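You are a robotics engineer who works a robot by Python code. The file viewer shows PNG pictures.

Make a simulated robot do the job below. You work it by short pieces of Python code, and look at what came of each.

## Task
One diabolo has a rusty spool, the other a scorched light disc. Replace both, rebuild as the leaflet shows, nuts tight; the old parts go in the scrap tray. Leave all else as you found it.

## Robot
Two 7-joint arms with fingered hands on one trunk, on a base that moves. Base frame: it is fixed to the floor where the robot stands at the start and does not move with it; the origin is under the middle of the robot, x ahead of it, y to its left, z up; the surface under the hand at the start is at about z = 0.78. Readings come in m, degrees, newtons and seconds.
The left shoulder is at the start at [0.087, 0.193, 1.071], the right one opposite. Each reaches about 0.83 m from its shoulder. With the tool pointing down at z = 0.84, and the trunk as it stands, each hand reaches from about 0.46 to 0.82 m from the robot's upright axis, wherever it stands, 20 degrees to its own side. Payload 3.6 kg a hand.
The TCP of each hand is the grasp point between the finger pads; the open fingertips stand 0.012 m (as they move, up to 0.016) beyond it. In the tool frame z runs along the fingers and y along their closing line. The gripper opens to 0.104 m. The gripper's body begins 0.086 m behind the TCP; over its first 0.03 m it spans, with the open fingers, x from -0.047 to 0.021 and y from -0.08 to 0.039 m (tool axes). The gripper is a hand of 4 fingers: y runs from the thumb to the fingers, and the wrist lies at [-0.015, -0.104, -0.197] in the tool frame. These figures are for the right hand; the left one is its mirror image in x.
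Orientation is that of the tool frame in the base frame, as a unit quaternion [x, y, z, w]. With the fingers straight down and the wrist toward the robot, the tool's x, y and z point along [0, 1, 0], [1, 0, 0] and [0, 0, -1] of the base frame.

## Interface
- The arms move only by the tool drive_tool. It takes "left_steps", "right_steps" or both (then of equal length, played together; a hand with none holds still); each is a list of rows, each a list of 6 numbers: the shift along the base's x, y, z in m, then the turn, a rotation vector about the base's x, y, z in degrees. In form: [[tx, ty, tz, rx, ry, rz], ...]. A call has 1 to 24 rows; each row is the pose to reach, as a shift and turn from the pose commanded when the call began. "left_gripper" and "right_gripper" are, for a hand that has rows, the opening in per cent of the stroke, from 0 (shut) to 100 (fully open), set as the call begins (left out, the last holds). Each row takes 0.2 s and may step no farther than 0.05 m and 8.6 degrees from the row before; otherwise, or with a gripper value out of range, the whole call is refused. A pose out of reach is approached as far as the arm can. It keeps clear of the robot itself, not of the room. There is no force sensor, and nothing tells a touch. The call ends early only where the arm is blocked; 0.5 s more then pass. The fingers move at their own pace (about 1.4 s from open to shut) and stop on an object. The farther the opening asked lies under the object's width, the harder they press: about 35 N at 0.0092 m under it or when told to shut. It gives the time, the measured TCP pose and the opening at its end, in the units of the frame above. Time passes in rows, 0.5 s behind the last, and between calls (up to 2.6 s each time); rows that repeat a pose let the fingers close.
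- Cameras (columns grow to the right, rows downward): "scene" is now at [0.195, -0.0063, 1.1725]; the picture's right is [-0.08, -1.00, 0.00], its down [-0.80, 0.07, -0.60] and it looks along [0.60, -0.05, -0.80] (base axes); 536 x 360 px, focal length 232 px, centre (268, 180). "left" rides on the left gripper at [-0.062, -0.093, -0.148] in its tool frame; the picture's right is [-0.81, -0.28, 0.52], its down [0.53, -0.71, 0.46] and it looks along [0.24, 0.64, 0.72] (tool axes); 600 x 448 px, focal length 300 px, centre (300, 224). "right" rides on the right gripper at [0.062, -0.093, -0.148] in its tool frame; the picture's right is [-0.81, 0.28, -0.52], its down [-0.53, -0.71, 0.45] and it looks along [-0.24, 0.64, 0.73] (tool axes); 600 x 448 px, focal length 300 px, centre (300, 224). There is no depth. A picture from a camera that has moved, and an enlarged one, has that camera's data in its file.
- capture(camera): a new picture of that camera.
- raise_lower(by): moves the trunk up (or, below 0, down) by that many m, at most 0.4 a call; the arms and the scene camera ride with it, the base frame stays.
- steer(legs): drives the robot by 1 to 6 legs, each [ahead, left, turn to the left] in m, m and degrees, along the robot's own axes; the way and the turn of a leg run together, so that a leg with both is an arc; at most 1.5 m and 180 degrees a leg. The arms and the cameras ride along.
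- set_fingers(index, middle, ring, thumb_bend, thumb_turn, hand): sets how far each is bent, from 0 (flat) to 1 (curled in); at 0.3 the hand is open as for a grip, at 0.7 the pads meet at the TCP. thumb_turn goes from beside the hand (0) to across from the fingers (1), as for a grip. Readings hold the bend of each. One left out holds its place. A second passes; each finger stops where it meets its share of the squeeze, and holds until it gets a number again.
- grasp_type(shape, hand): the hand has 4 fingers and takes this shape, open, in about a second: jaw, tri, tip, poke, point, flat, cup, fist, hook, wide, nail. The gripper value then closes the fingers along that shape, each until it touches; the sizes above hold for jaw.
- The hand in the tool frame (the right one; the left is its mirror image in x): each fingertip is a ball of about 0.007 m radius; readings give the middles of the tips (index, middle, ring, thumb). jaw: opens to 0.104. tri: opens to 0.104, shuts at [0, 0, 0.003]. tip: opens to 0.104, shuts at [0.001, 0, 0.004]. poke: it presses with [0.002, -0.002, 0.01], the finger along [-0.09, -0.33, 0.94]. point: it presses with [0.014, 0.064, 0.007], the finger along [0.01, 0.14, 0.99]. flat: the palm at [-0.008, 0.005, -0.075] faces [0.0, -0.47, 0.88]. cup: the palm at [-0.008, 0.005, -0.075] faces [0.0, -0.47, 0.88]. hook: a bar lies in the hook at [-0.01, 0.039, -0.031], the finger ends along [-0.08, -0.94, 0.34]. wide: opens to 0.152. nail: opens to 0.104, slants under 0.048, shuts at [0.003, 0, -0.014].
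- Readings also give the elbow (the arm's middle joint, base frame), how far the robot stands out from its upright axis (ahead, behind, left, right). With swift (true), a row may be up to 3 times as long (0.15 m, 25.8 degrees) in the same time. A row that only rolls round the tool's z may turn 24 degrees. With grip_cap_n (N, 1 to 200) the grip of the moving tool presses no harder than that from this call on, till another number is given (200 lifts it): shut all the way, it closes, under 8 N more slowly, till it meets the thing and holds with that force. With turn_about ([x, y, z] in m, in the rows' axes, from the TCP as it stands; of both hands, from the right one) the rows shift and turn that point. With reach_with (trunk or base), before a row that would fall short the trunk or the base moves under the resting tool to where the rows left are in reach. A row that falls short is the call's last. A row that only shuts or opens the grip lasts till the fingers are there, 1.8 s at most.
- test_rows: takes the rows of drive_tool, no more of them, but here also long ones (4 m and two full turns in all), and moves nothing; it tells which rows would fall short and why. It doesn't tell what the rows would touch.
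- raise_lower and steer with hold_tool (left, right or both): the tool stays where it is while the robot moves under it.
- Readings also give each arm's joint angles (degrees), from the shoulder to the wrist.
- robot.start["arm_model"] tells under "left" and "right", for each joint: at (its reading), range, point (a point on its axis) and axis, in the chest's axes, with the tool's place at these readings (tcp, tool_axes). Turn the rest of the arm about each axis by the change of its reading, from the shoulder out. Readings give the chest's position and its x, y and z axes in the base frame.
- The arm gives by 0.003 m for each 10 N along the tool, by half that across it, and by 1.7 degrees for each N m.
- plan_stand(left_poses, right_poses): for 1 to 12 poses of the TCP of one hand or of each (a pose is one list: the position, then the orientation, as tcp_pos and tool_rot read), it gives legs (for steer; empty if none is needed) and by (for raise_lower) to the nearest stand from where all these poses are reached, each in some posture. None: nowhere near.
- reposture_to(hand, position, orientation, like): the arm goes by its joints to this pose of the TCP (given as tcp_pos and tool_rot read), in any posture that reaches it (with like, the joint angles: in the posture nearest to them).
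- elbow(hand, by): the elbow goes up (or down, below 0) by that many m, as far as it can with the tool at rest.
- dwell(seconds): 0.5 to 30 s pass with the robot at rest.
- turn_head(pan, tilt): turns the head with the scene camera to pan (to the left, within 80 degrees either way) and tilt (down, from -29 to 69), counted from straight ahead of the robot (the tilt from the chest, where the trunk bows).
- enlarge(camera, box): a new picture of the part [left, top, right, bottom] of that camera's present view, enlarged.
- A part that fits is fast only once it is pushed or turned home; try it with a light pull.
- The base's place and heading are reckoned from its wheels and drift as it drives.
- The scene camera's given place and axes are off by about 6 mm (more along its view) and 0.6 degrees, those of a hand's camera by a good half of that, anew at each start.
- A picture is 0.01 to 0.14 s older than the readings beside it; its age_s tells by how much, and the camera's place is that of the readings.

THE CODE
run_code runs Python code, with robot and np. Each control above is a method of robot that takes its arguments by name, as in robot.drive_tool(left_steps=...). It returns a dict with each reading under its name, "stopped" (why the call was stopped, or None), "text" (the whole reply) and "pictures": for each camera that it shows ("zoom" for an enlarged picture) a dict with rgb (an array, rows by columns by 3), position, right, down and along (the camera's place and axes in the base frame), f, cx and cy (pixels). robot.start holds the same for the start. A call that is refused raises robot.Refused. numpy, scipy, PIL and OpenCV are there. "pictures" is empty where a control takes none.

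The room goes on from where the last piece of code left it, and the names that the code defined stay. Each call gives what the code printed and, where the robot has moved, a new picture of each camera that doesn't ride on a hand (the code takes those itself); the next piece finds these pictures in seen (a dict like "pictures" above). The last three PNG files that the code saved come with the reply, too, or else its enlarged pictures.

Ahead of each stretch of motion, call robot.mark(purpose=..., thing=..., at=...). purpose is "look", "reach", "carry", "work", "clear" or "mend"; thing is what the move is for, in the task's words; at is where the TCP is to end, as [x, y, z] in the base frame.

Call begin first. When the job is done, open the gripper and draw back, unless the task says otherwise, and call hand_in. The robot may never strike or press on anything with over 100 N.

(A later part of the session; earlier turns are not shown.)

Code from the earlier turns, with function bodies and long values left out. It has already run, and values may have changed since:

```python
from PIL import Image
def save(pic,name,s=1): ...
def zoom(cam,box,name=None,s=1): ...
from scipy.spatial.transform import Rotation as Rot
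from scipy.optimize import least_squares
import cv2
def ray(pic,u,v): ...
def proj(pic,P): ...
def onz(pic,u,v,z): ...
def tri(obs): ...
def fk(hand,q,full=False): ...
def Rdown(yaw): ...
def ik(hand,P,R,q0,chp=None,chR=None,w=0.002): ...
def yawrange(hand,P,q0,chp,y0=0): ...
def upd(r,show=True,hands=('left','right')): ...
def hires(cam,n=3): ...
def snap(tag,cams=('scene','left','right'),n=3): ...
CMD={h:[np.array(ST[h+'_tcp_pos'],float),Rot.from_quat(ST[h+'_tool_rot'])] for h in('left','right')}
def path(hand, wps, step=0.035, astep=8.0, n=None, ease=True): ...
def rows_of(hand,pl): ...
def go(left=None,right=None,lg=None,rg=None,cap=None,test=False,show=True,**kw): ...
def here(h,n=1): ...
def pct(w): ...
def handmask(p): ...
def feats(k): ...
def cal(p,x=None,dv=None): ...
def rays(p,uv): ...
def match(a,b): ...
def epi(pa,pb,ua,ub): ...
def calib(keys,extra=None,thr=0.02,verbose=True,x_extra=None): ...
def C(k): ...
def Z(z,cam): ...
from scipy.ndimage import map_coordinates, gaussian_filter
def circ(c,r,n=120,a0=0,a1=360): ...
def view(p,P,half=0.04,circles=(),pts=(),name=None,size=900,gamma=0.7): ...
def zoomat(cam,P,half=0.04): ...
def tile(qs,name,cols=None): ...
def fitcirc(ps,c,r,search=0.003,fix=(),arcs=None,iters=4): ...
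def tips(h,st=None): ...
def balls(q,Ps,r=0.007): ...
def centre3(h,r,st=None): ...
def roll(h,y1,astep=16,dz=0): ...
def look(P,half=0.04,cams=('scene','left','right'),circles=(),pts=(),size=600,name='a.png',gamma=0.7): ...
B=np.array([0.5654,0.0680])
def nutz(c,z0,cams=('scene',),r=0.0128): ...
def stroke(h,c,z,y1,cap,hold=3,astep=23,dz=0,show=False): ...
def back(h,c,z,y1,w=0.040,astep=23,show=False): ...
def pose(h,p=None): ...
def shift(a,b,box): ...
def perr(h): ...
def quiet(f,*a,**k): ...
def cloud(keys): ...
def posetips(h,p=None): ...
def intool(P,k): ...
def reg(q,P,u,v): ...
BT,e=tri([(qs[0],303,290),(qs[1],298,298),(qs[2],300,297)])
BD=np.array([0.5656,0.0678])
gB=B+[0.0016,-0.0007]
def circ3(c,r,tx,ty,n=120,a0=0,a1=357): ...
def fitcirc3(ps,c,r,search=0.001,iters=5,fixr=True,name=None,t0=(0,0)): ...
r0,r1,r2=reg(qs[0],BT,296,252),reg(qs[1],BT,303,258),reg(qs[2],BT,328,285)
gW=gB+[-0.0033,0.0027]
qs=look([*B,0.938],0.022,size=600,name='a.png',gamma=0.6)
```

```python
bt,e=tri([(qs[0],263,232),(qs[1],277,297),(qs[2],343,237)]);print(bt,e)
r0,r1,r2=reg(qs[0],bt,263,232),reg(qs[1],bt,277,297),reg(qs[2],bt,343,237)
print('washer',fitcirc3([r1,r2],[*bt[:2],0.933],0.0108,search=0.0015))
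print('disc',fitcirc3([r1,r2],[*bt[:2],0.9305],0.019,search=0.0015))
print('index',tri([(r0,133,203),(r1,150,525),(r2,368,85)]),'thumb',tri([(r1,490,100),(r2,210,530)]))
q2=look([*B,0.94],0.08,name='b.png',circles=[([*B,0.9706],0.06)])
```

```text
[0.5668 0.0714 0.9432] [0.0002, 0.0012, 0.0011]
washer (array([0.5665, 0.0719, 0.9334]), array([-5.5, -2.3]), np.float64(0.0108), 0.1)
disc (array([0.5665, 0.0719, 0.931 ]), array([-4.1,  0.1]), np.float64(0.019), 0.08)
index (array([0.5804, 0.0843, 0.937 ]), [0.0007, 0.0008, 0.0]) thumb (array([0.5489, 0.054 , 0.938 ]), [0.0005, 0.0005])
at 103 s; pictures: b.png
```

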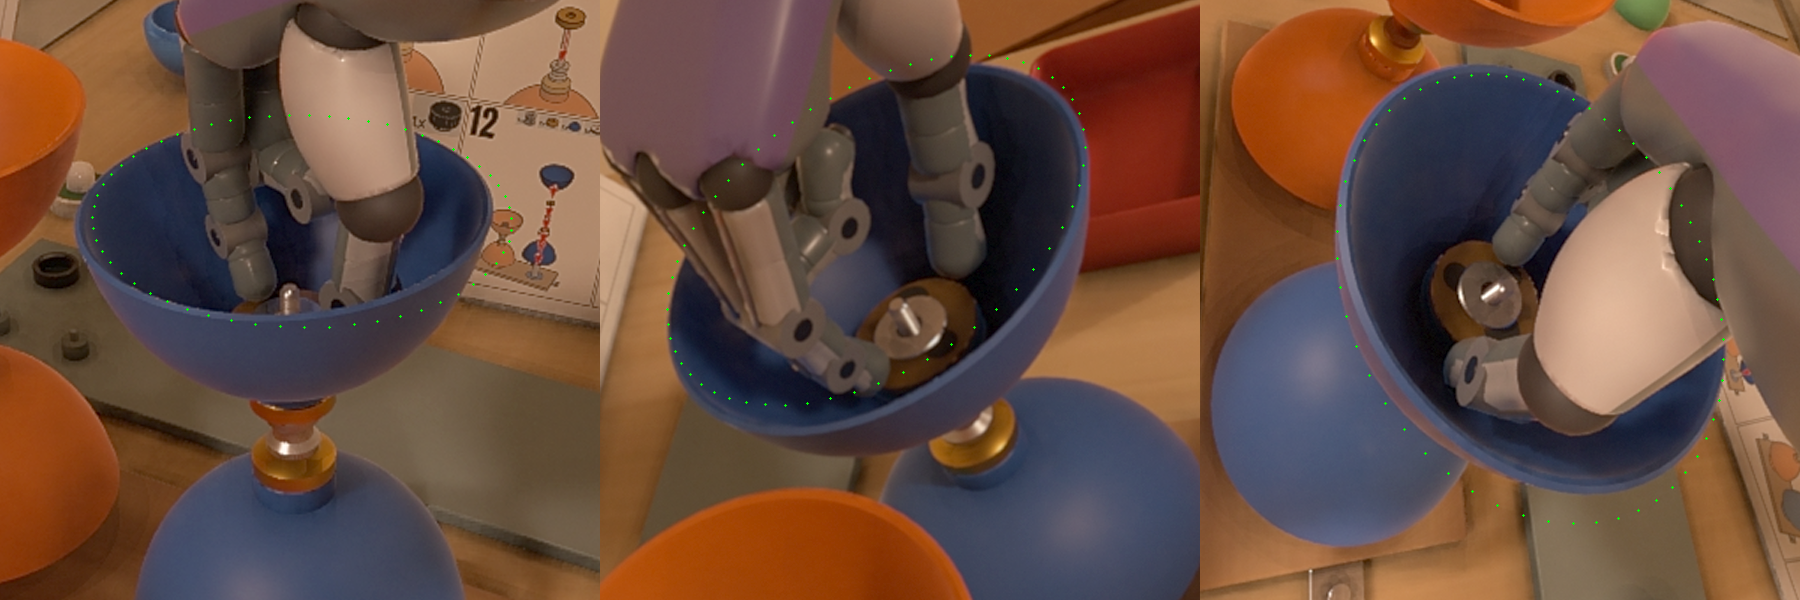

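```python
go(right=[np.r_[gW+[0.0003,-0.0003],0.9445,45]],rg=0,cap=5)
ND=np.array([0.678,-0.1055])
robot.mark(purpose='carry',thing='washer of the blue diabolo',at=[*ND,0.81])
gW=gW+[0.0003,-0.0003]
go(right=[np.r_[gW,z,45] for z in(0.9465,0.949,0.9515)])
print(perr('right'))
qs=look([*B,0.94],0.022,size=600,name='a.png',gamma=0.6)
RZ1=zoomat('right',[*B,0.94],0.022)
```

```text
right t 103.6 pos [0.564, 0.0683, 0.9469] yaw 44.8 z [-0.002 -0.004 -1.   ] w 0.0133 
  bend [0.65, 0.93, 0.95, 0.63, 1.0] tips [[0.0008, 0.0123, 0.004], [-0.0082, -0.0044, -0.0481], [-0.0246, -0.007, -0.0556], [-0.0004, -0.0189, 0.0027]] 
  q [117.9, 18.4, -67.7, 93.0, -112.0, 77.3, -153.7]
   right err mm [-0.  -1.4  2.4]
["right joints allow a turn about the tool's z of: [120.0, -10.0]"]
right t 104.8 pos [0.5643, 0.0668, 0.9514] yaw 44.8 z [-0.003 -0.003 -1.   ] w 0.0073 
  bend [0.71, 0.99, 1.0, 0.67, 1.0] tips [[0.0021, 0.0054, 0.0029], [-0.0093, -0.0039, -0.0567], [-0.0252, -0.0046, -0.0641], [0.0002, -0.0091, 0.002]] 
  q [118.6, 18.3, -67.4, 92.6, -111.3, 77.9, -154.0]
   right err mm [ 0.3 -2.9 -0.1]
["right joints allow a turn about the tool's z of: [120.0, -10.0]"]
(array([-0.3, -1.7,  0. ]), array([-0.0022, -0.0021, -1.    ]))
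at 105 s; pictures: scene, a.png
```

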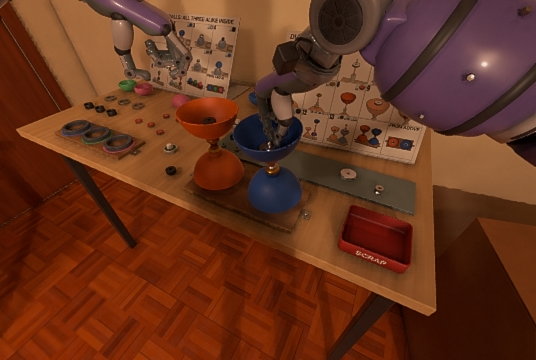

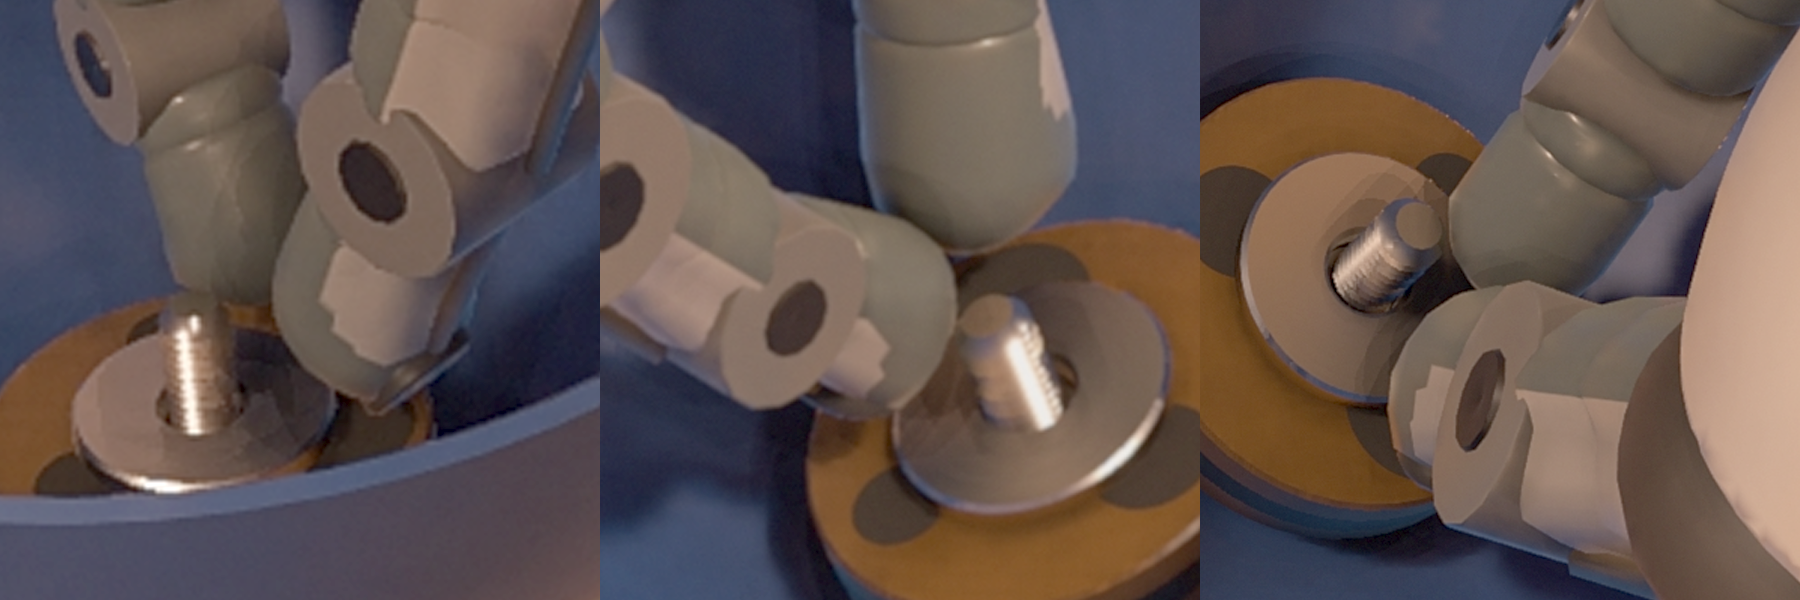

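```python
bt,e=tri([(qs[0],192,303),(qs[1],388,317),(qs[2],218,224)]);print(bt,e)
q2=look([*B,0.89],0.11,name='b.png',circles=[([*B,0.9706],0.06)],size=700)
```

```text
[0.5585 0.0759 0.9427] [0.0005, 0.0008, 0.0005]
at 105 s; pictures: none, as the robot has not moved
```

```python
tile(q2,'c.png')
print(fitcirc3(q2,[0.556,0.079,0.9706],0.0599,search=0.005,iters=7,name='a.png'))
```

```text
(array([0.5551, 0.0779, 0.9701]), array([-3.7, -3.7]), np.float64(0.0599), 0.33)
at 105 s; pictures: none, as the robot has not moved
```

```python
q2=look([*B,0.88],0.11,name='b.png',circles=[([*B,0.9706],0.06)],size=600)
```

```text
at 105 s; pictures: b.png
```

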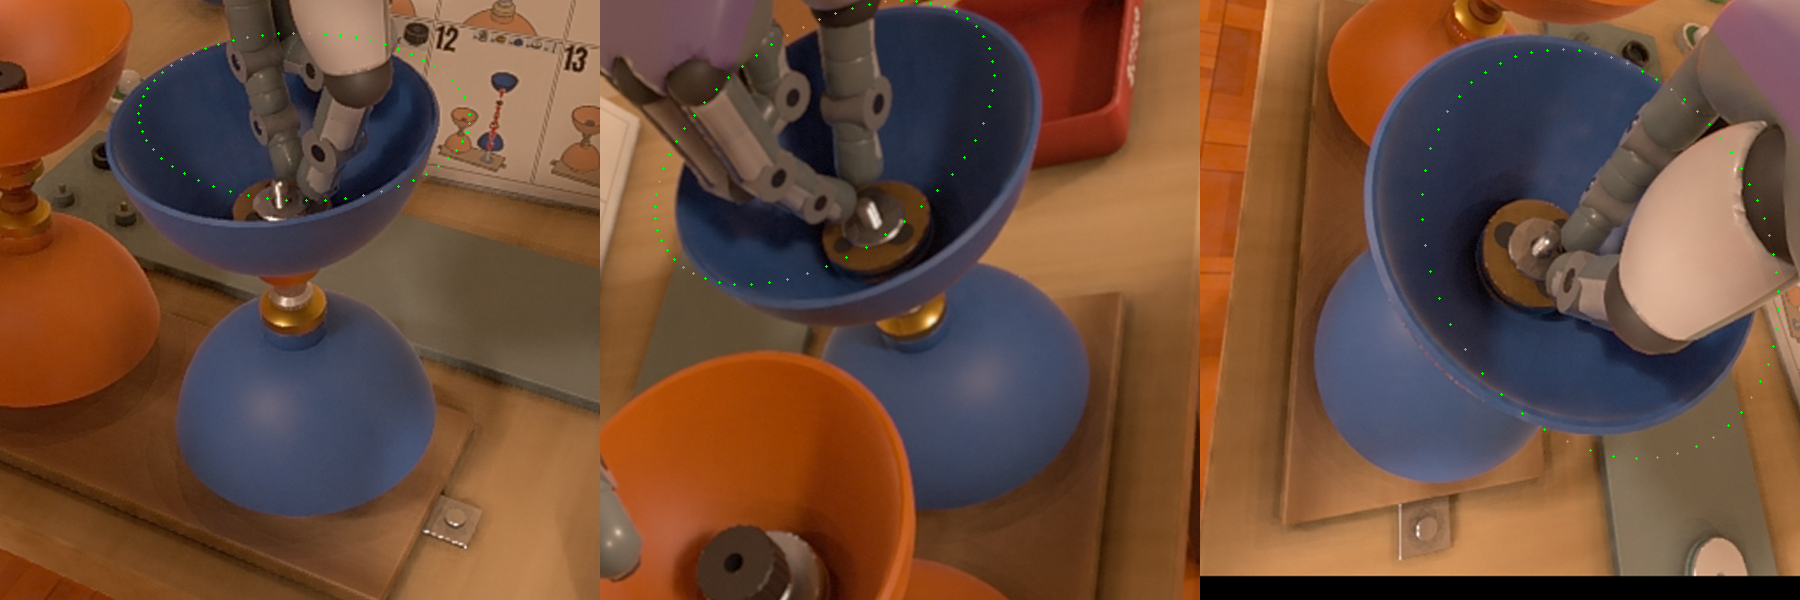

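```python
robot.mark(purpose='mend',thing='blue diabolo',at=[*B,1.0])
p0=CMD['right'][0].copy()
pr=[np.r_[p0+d,45] for d in([0.002,-0.002,0.0003],[0.0045,-0.0045,0.0008],[0.007,-0.007,0.002],[0.008,-0.008,0.005],[0.007,-0.007,0.015])]+[np.r_[B+[0.002,-0.002],0.985,45],np.r_[B,0.998,45]]
go(right=pr)
upd(robot.grasp_type(shape='tri',hand='right'),hands=('right',))
qs=look([*B,0.94],0.035,name='a.png',circles=[([*BD,0.9307],0.019)],pts=[BT])
q2=look([*B,0.88],0.11,name='b.png',circles=[([*B,0.9706],0.06)],size=600)
```

```text
right t 106.8 pos [0.5654, 0.0676, 0.9993] yaw 45.0 z [-0.002 -0.004 -1.   ] w 0.0 
  bend [0.7, 0.95, 0.97, 0.7, 1.0] tips [[0.0019, 0.0027, 0.0037], [-0.0095, -0.0024, -0.0512], [-0.024, -0.0069, -0.0588], [-0.0008, -0.005, 0.0036]] 
  q [123.5, 16.7, -65.1, 89.2, -107.3, 81.3, -155.3]
   right err mm [ 0.  -0.4  1.3]
["right joints allow a turn about the tool's z of: [120.0, -10.0]"]
right t 107.7 pos [0.5656, 0.0676, 0.9991] yaw 45.0 z [-0.002 -0.004 -1.   ] w 0.0947 
  bend [0.32, 0.33, 0.95, 0.34, 0.98] tips [[0.0081, 0.0577, 0.0022], [-0.0085, 0.0545, 0.0054], [-0.0248, -0.0065, -0.0546], [0.001, -0.0543, 0.0035]] 
  q [123.5, 16.7, -65.1, 89.2, -107.4, 81.3, -155.3]
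at 110 s; pictures: scene, a.png, b.png
```

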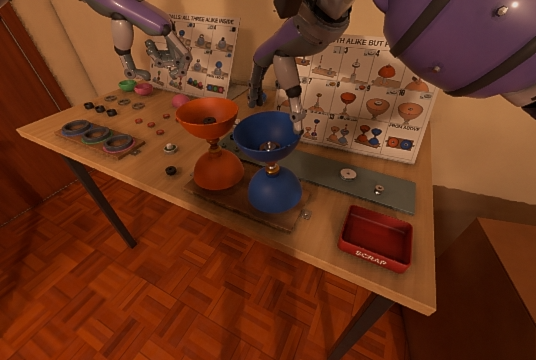

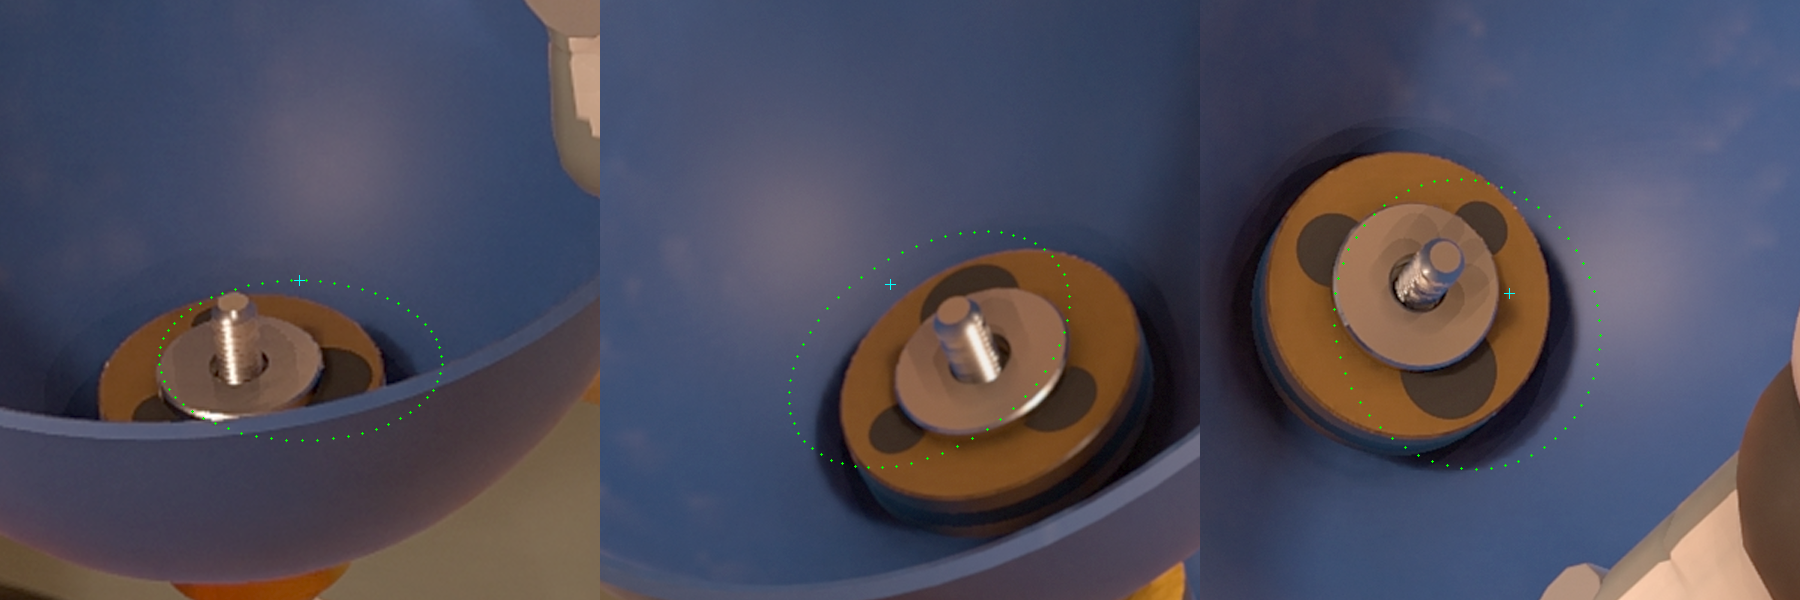

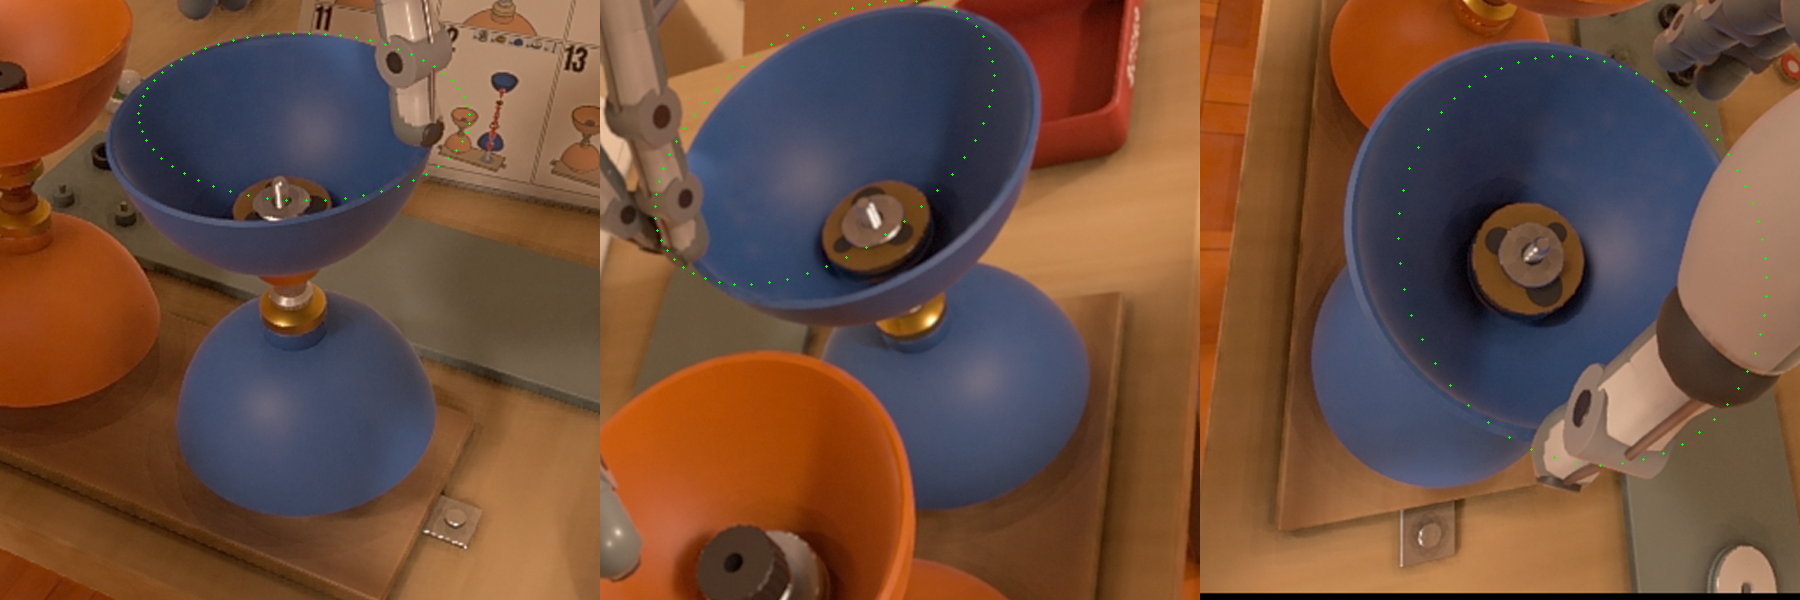

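```python
snap('i')
ps0=[C(k) for k in('Sa','Rb','La','Lb')];ps1=[C(k) for k in('Si','Ri','Li')]
print('lower rim before',fitcirc3(ps0,[*B,0.806],0.0599,search=0.005,iters=7))
print('lower rim now',fitcirc3(ps1,[B[0]+0.003,B[1]-0.003,0.806],0.0599,search=0.005,iters=7,t0=(-.06,-.06)))
print('upper rim now',fitcirc3(ps1,[0.555,0.078,0.970],0.0599,search=0.003,iters=7,t0=(-.06,-.06)))
tile([view(C(k),[*B,0.86],0.075,size=600,circles=[([*B,0.806],0.06)]) for k in('Sa','Lb','Rb','Si','Li','Ri')],'a.png',3)
z=view(cal(zoomat('scene',[*B,0.885],0.03)),[*B,0.885],0.03,size=800);z2=view(C('Sa'),[*B,0.885],0.03,size=800);tile([z2,z],'b.png')
```

```text
lower rim before (array([0.5664, 0.0676, 0.8118]), array([-0.4, -2.2]), np.float64(0.0599), 0.32)
lower rim now (array([0.5676, 0.0649, 0.8104]), array([-6.2, -3.3]), np.float64(0.0599), 0.4)
upper rim now (array([0.5554, 0.0776, 0.9698]), array([-3.4, -4.2]), np.float64(0.0599), 0.29)
at 118 s; pictures: a.png, b.png
```

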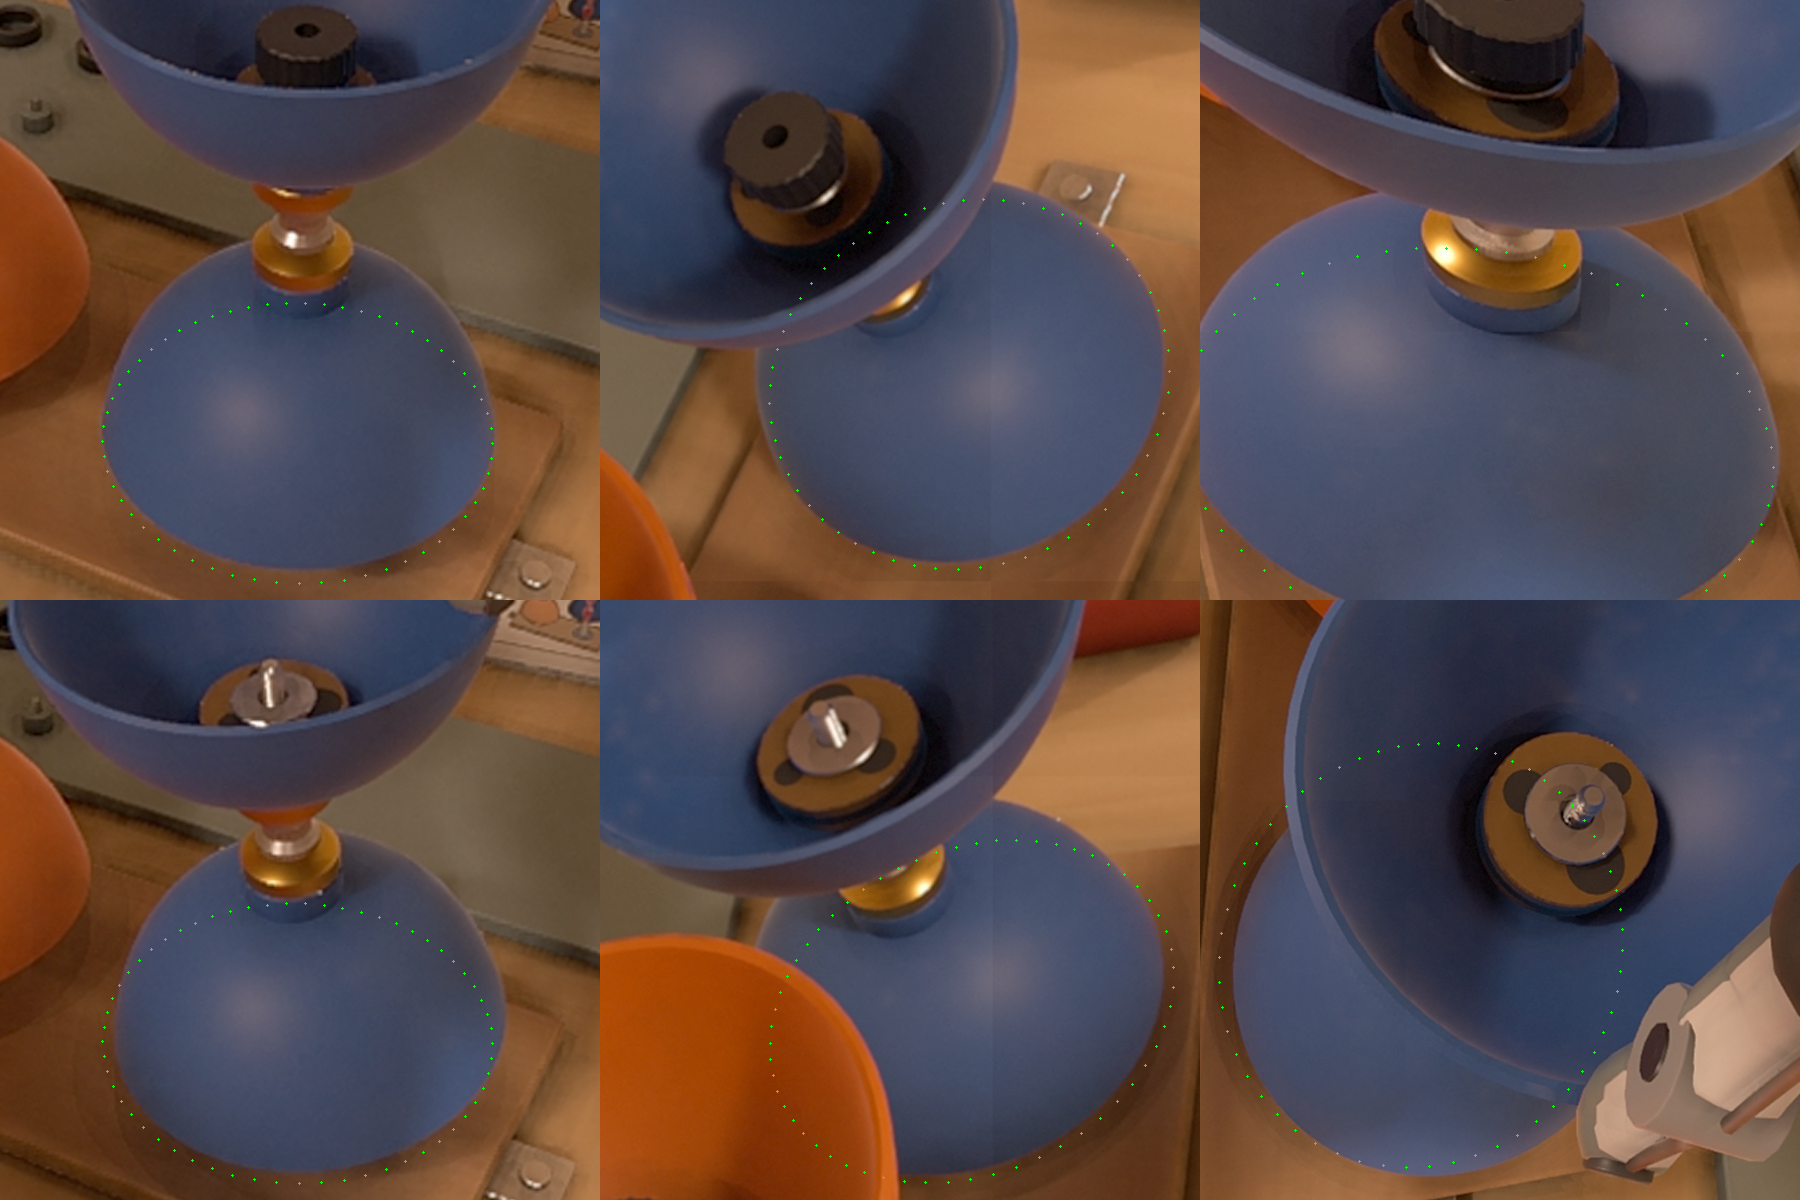

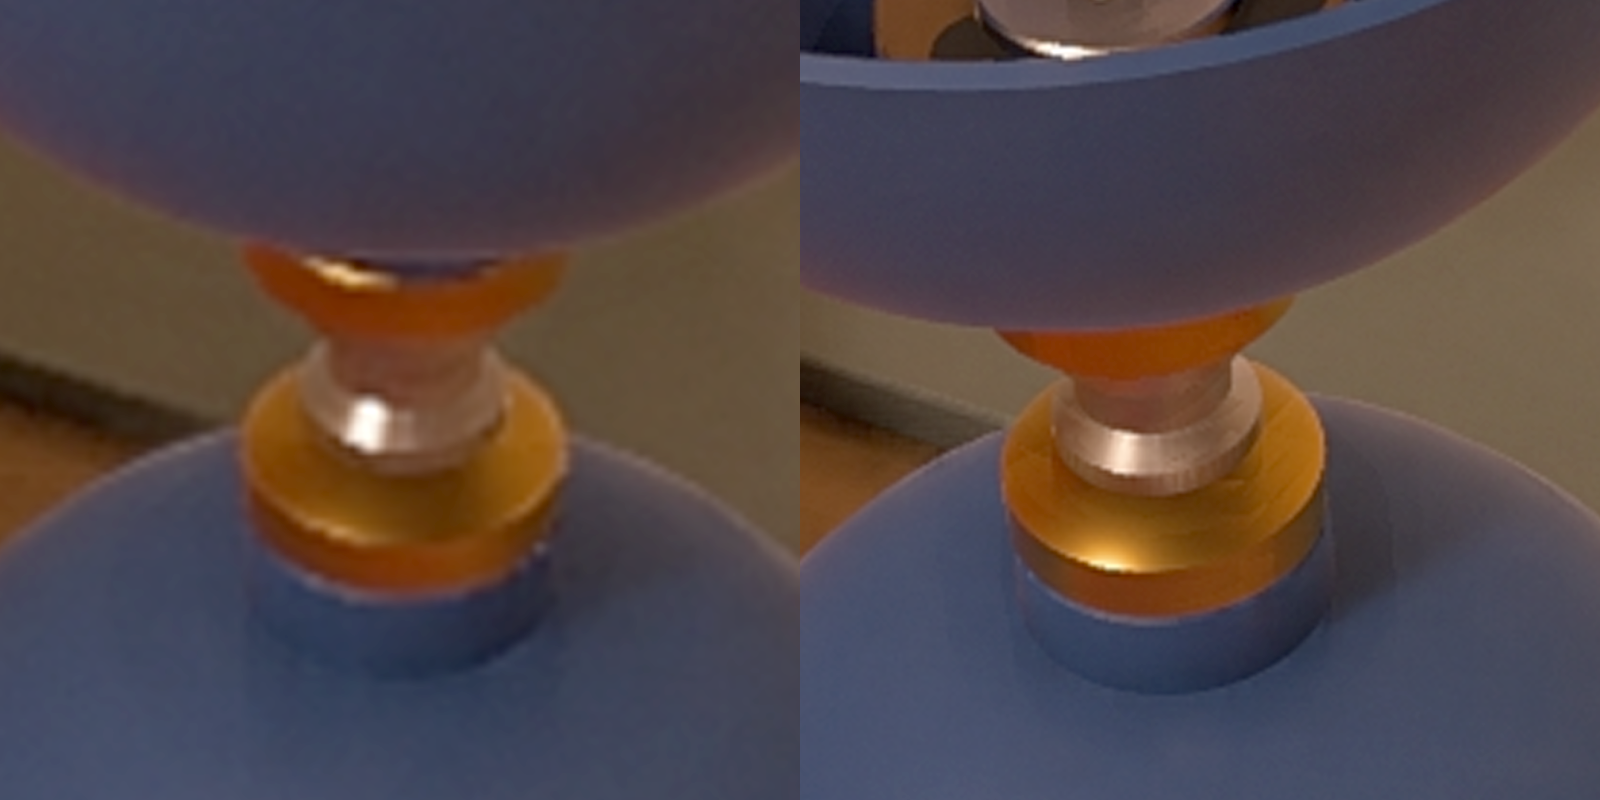

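```python
robot.mark(purpose='mend',thing='blue diabolo',at=[*B,0.949])
bl=np.array([0.5585,0.0759])+np.array([-0.707,-0.707])*0.002
pr=[np.r_[B+(bl-B)*s,z,45] for s,z in((0.2,0.997),(0.5,0.994),(0.8,0.991),(1,0.987),(1,0.975),(1,0.962),(1,0.953),(1,0.9495))]
go(right=pr,rg=pct(0.018))
print(perr('right'))
qs=look([*bl,0.94],0.025,size=600,name='a.png',gamma=0.6)
```

```text
right t 120.6 pos [0.5575, 0.0736, 0.9497] yaw 45.0 z [ 0.001 -0.003 -1.   ] w 0.0191 
  bend [0.65, 0.64, 0.96, 0.62, 1.0] tips [[0.0089, 0.0153, 0.0042], [-0.0089, 0.0149, 0.0023], [-0.0251, -0.007, -0.0574], [0.0005, -0.0149, 0.0027]] 
  q [118.6, 18.0, -68.1, 93.9, -111.8, 77.8, -152.2]
   right err mm [ 0.4 -0.9  0.2]
["right joints allow a turn about the tool's z of: [120.0, -10.0]"]
(array([ 0.1, -1.1, -0.9]), array([-0.0024, -0.0038, -0.9999]))
at 121 s; pictures: scene, a.png
```

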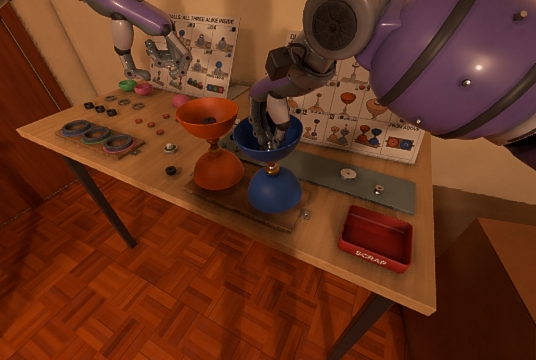

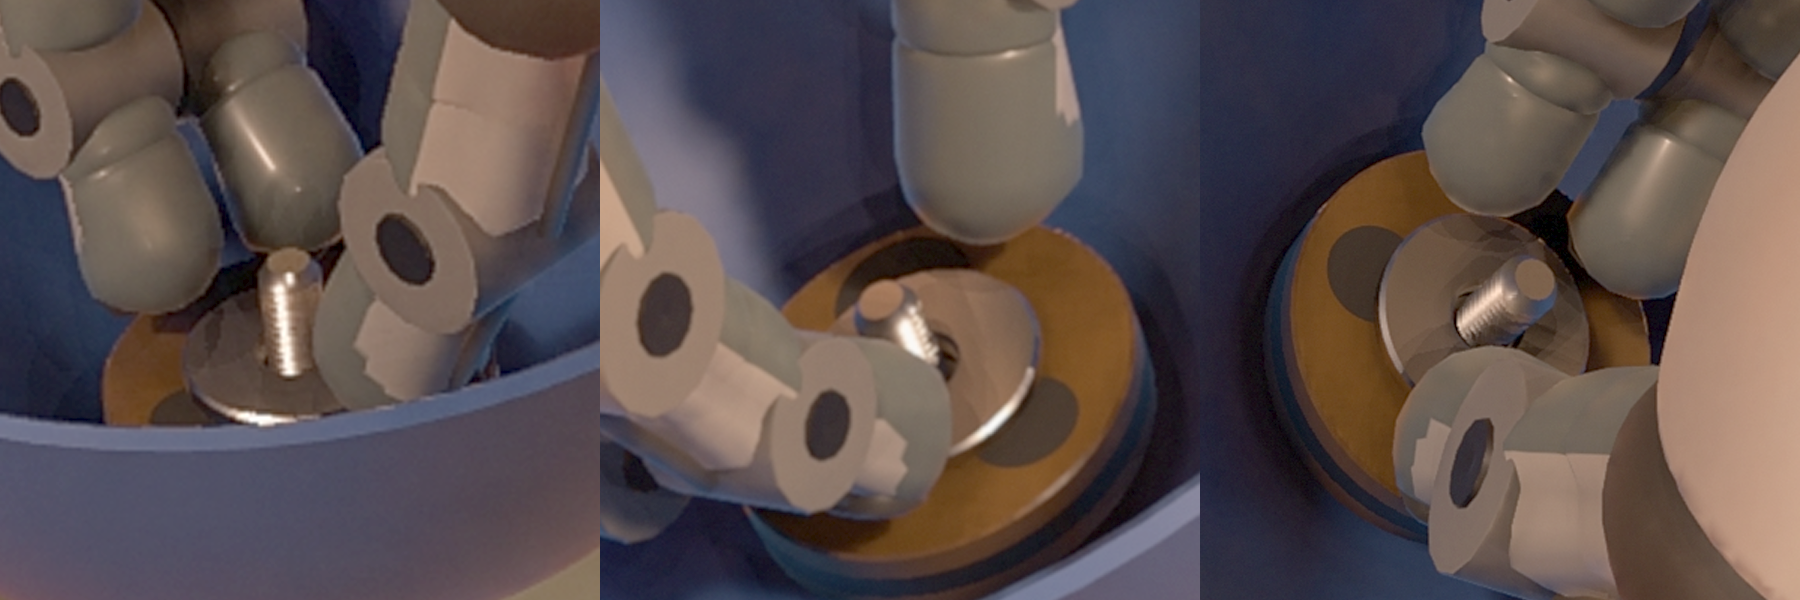

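```python
go(right=here('right'),rg=0,cap=3)
d=np.array([0.0069,-0.0079])
go(right=[np.r_[bl+d*s,0.9497,45] for s in(0.15,0.4,0.65,0.9,1.0)])
print(perr('right'))
qs=look([*B,0.94],0.03,size=600,name='a.png',gamma=0.6,pts=[BT],circles=[([*BD,0.9307],0.019)])
```

```text
right t 121.9 pos [0.5575, 0.0738, 0.9499] yaw 45.0 z [ 0.001 -0.003 -1.   ] w 0.0 
  bend [0.7, 0.71, 0.96, 0.71, 1.0] tips [[0.0075, 0.0043, 0.0037], [-0.0082, 0.0048, 0.0028], [-0.0251, -0.007, -0.0574], [-0.0004, -0.0068, 0.0018]] 
  q [118.6, 18.0, -68.1, 93.9, -111.8, 77.8, -152.2]
   right err mm [ 0.4 -0.7  0.4]
["right joints allow a turn about the tool's z of: [120.0, -10.0]"]
right t 123.2 pos [0.5632, 0.0639, 0.9517] yaw 45.0 z [-0.002 -0.004 -1.   ] w 0.0 
  bend [0.71, 0.71, 0.99, 0.7, 1.0] tips [[0.0094, 0.0011, 0.0035], [-0.0087, 0.0026, 0.0033], [-0.025, -0.0061, -0.0609], [0.0005, -0.0026, 0.0014]] 
  q [118.6, 19.0, -67.7, 93.2, -111.0, 77.5, -153.9]
   right err mm [-0.8 -2.7  2. ]
["right joints allow a turn about the tool's z of: [130.0, -10.0]"]
(array([ 0. , -2.2,  0.6]), array([-0.003 , -0.0044, -1.0001]))
at 123 s; pictures: scene, a.png
```

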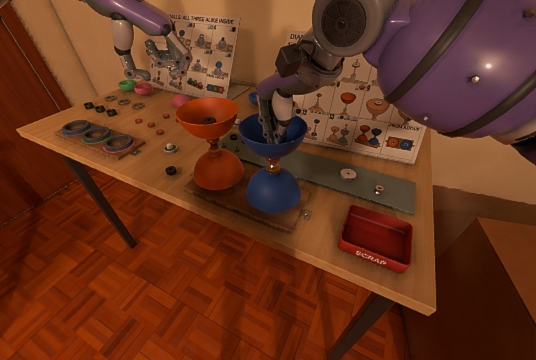

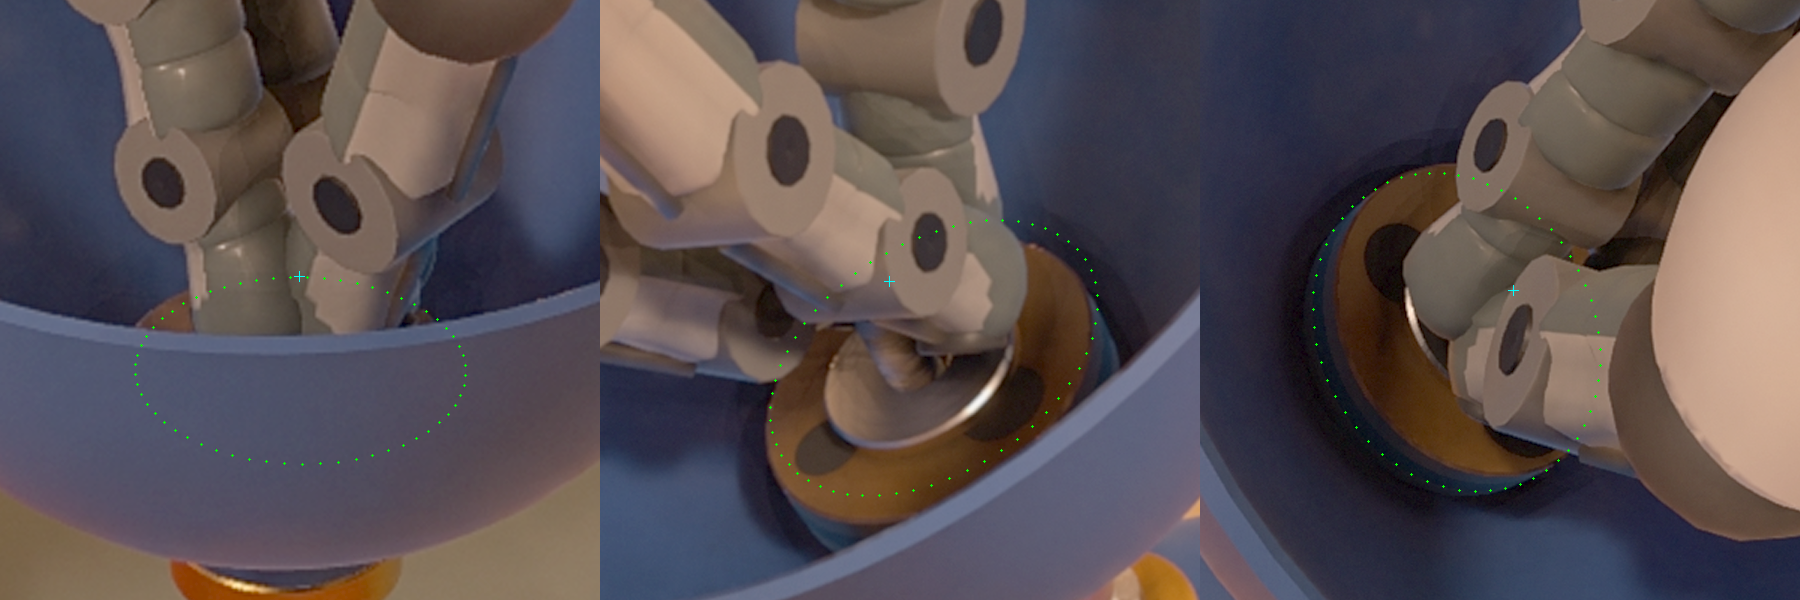

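```python
robot.mark(purpose='reach',thing='scorched light disc',at=[*B,0.94])
gD=BD+np.array([-0.707,-0.707])*0.0007
go(right=[np.r_[CMD['right'][0],45]]*2+[np.r_[gD,0.9505,45]]*2,rg=pct(0.039))
print(perr('right'))
qs=look([*B,0.938],0.033,size=600,name='a.png',gamma=0.6,pts=[BT],circles=[([*BD,0.9307],0.019)])
```

```text
right t 125.0 pos [0.564, 0.0662, 0.9504] yaw 45.0 z [-0.002 -0.006 -1.   ] w 0.0385 
  bend [0.55, 0.55, 0.95, 0.56, 1.0] tips [[0.0077, 0.0262, 0.0038], [-0.0087, 0.0268, 0.0037], [-0.0245, -0.0063, -0.0555], [-0.0006, -0.0266, 0.003]] 
  q [118.7, 18.7, -67.8, 92.7, -111.1, 77.4, -154.0]
   right err mm [-1.1 -1.1 -0.1]
["right joints allow a turn about the tool's z of: [130.0, -10.0]"]
(array([-1.1, -1.1,  0.3]), array([-0.0036, -0.0029, -1.    ]))
at 125 s; pictures: scene, a.png
```

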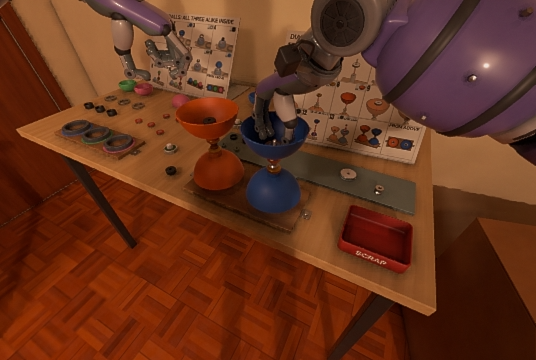

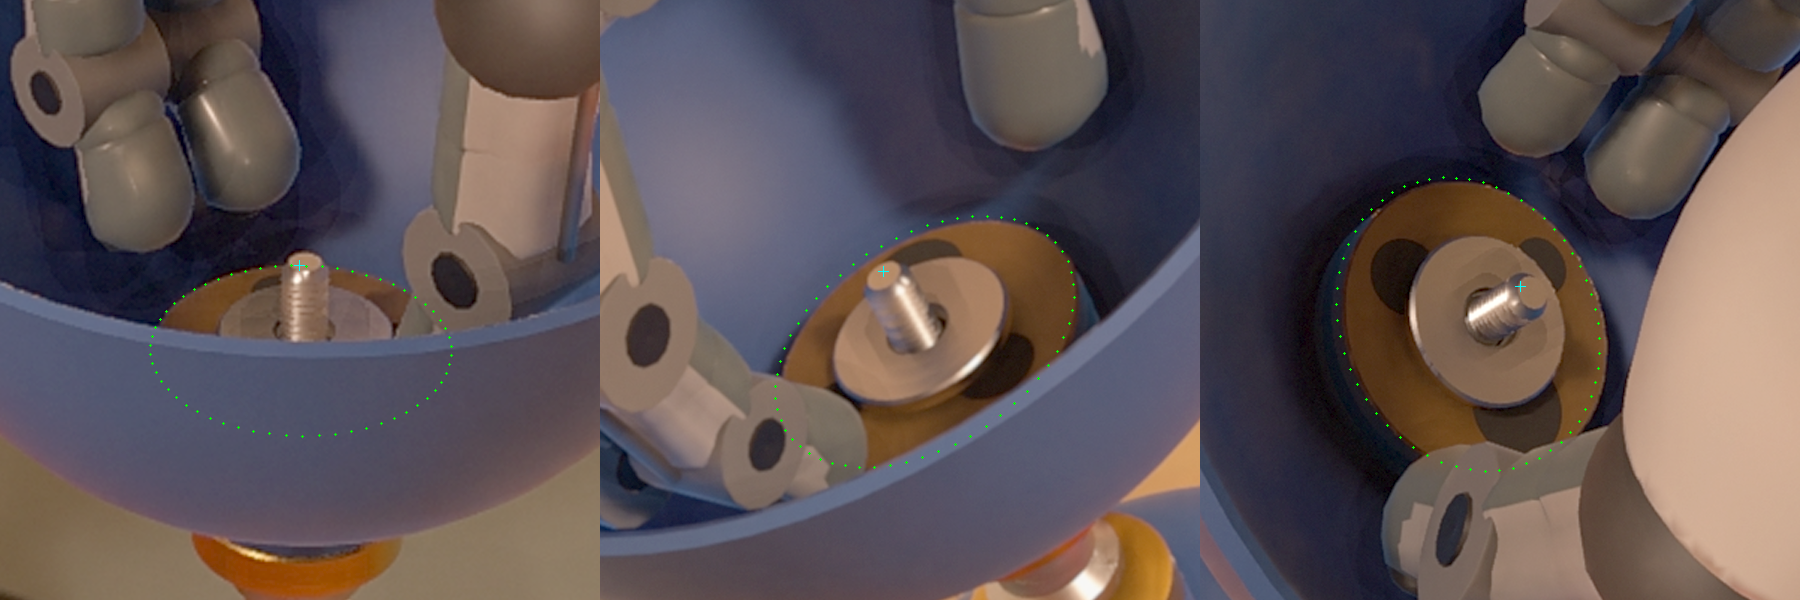

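```python
bt,e=tri([(qs[0],305,261),(qs[1],284,275),(qs[2],328,291)]);print(bt,e)
r0,r1,r2=reg(qs[0],bt,305,261),reg(qs[1],bt,284,275),reg(qs[2],bt,328,291)
I,e1=tri([(r0,138,197),(r1,200,437),(r2,337,102)]);M,e2=tri([(r0,247,158),(r1,30,470),(r2,442,163)]);Th,e3=tri([(r1,432,80),(r2,250,515)])
dc=fitcirc([r1,r2],[*bt[:2],0.931],0.019,search=0.0012)[0];print('disc',dc)
Rt=Rdown(45)
for n,P,e in(('I',I,e1),('M',M,e2),('T',Th,e3)): print(n,P,e,(Rt.T@(P-dc[:3])*1e3).round(1),round(np.linalg.norm(P[:2]-dc[:2])*1e3,1))
```

```text
[0.5661 0.0676 0.9428] [0.0004, 0.0007, 0.0004]
disc [0.5662 0.0676 0.9305 0.019 ]
I [0.5773 0.0902 0.944 ] [0.001, 0.0007, 0.0004] [  8.1  23.9 -13.5] 25.2
M [0.5991 0.0797 0.9374] [0.0007, 0.0032, 0.0026] [-14.7  31.9  -7. ] 35.1
T [0.545  0.047  0.9437] [0.0003, 0.0003] [  0.4 -29.5 -13.2] 29.5
at 125 s; pictures: none, as the robot has not moved
```

```python
gD=gD+np.array([0.707,0.707])*0.0018
go(right=[np.r_[gD,z,45] for z in(0.948,0.944,0.941,0.9395,0.9388)])
print(perr('right'))
qs=look([*B,0.935],0.033,size=600,name='a.png',gamma=0.6,pts=[BT],circles=[([*BD,0.9307],0.019)])
q2=look([*B,0.95],0.08,name='b.png',circles=[([*B,0.9706],0.06)],size=600)
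```

```text
right t 126.5 pos [0.5662, 0.0672, 0.9427] yaw 45.0 z [-0.002 -0.004 -1.   ] w 0.0395 
  bend [0.55, 0.56, 0.95, 0.55, 1.0] tips [[0.0077, 0.0262, 0.0038], [-0.0086, 0.0265, 0.0051], [-0.0245, -0.0063, -0.0555], [-0.0003, -0.0252, 0.0019]] 
  q [117.8, 18.6, -68.4, 92.5, -112.0, 76.4, -154.1]
   right err mm [-0.2 -1.4  3.9]
["right joints allow a turn about the tool's z of: [120.0, -10.0]"]
(array([-1.2, -1.1,  2.6]), array([ 0.0003, -0.0031, -0.9999]))
at 127 s; pictures: scene, a.png, b.png
```

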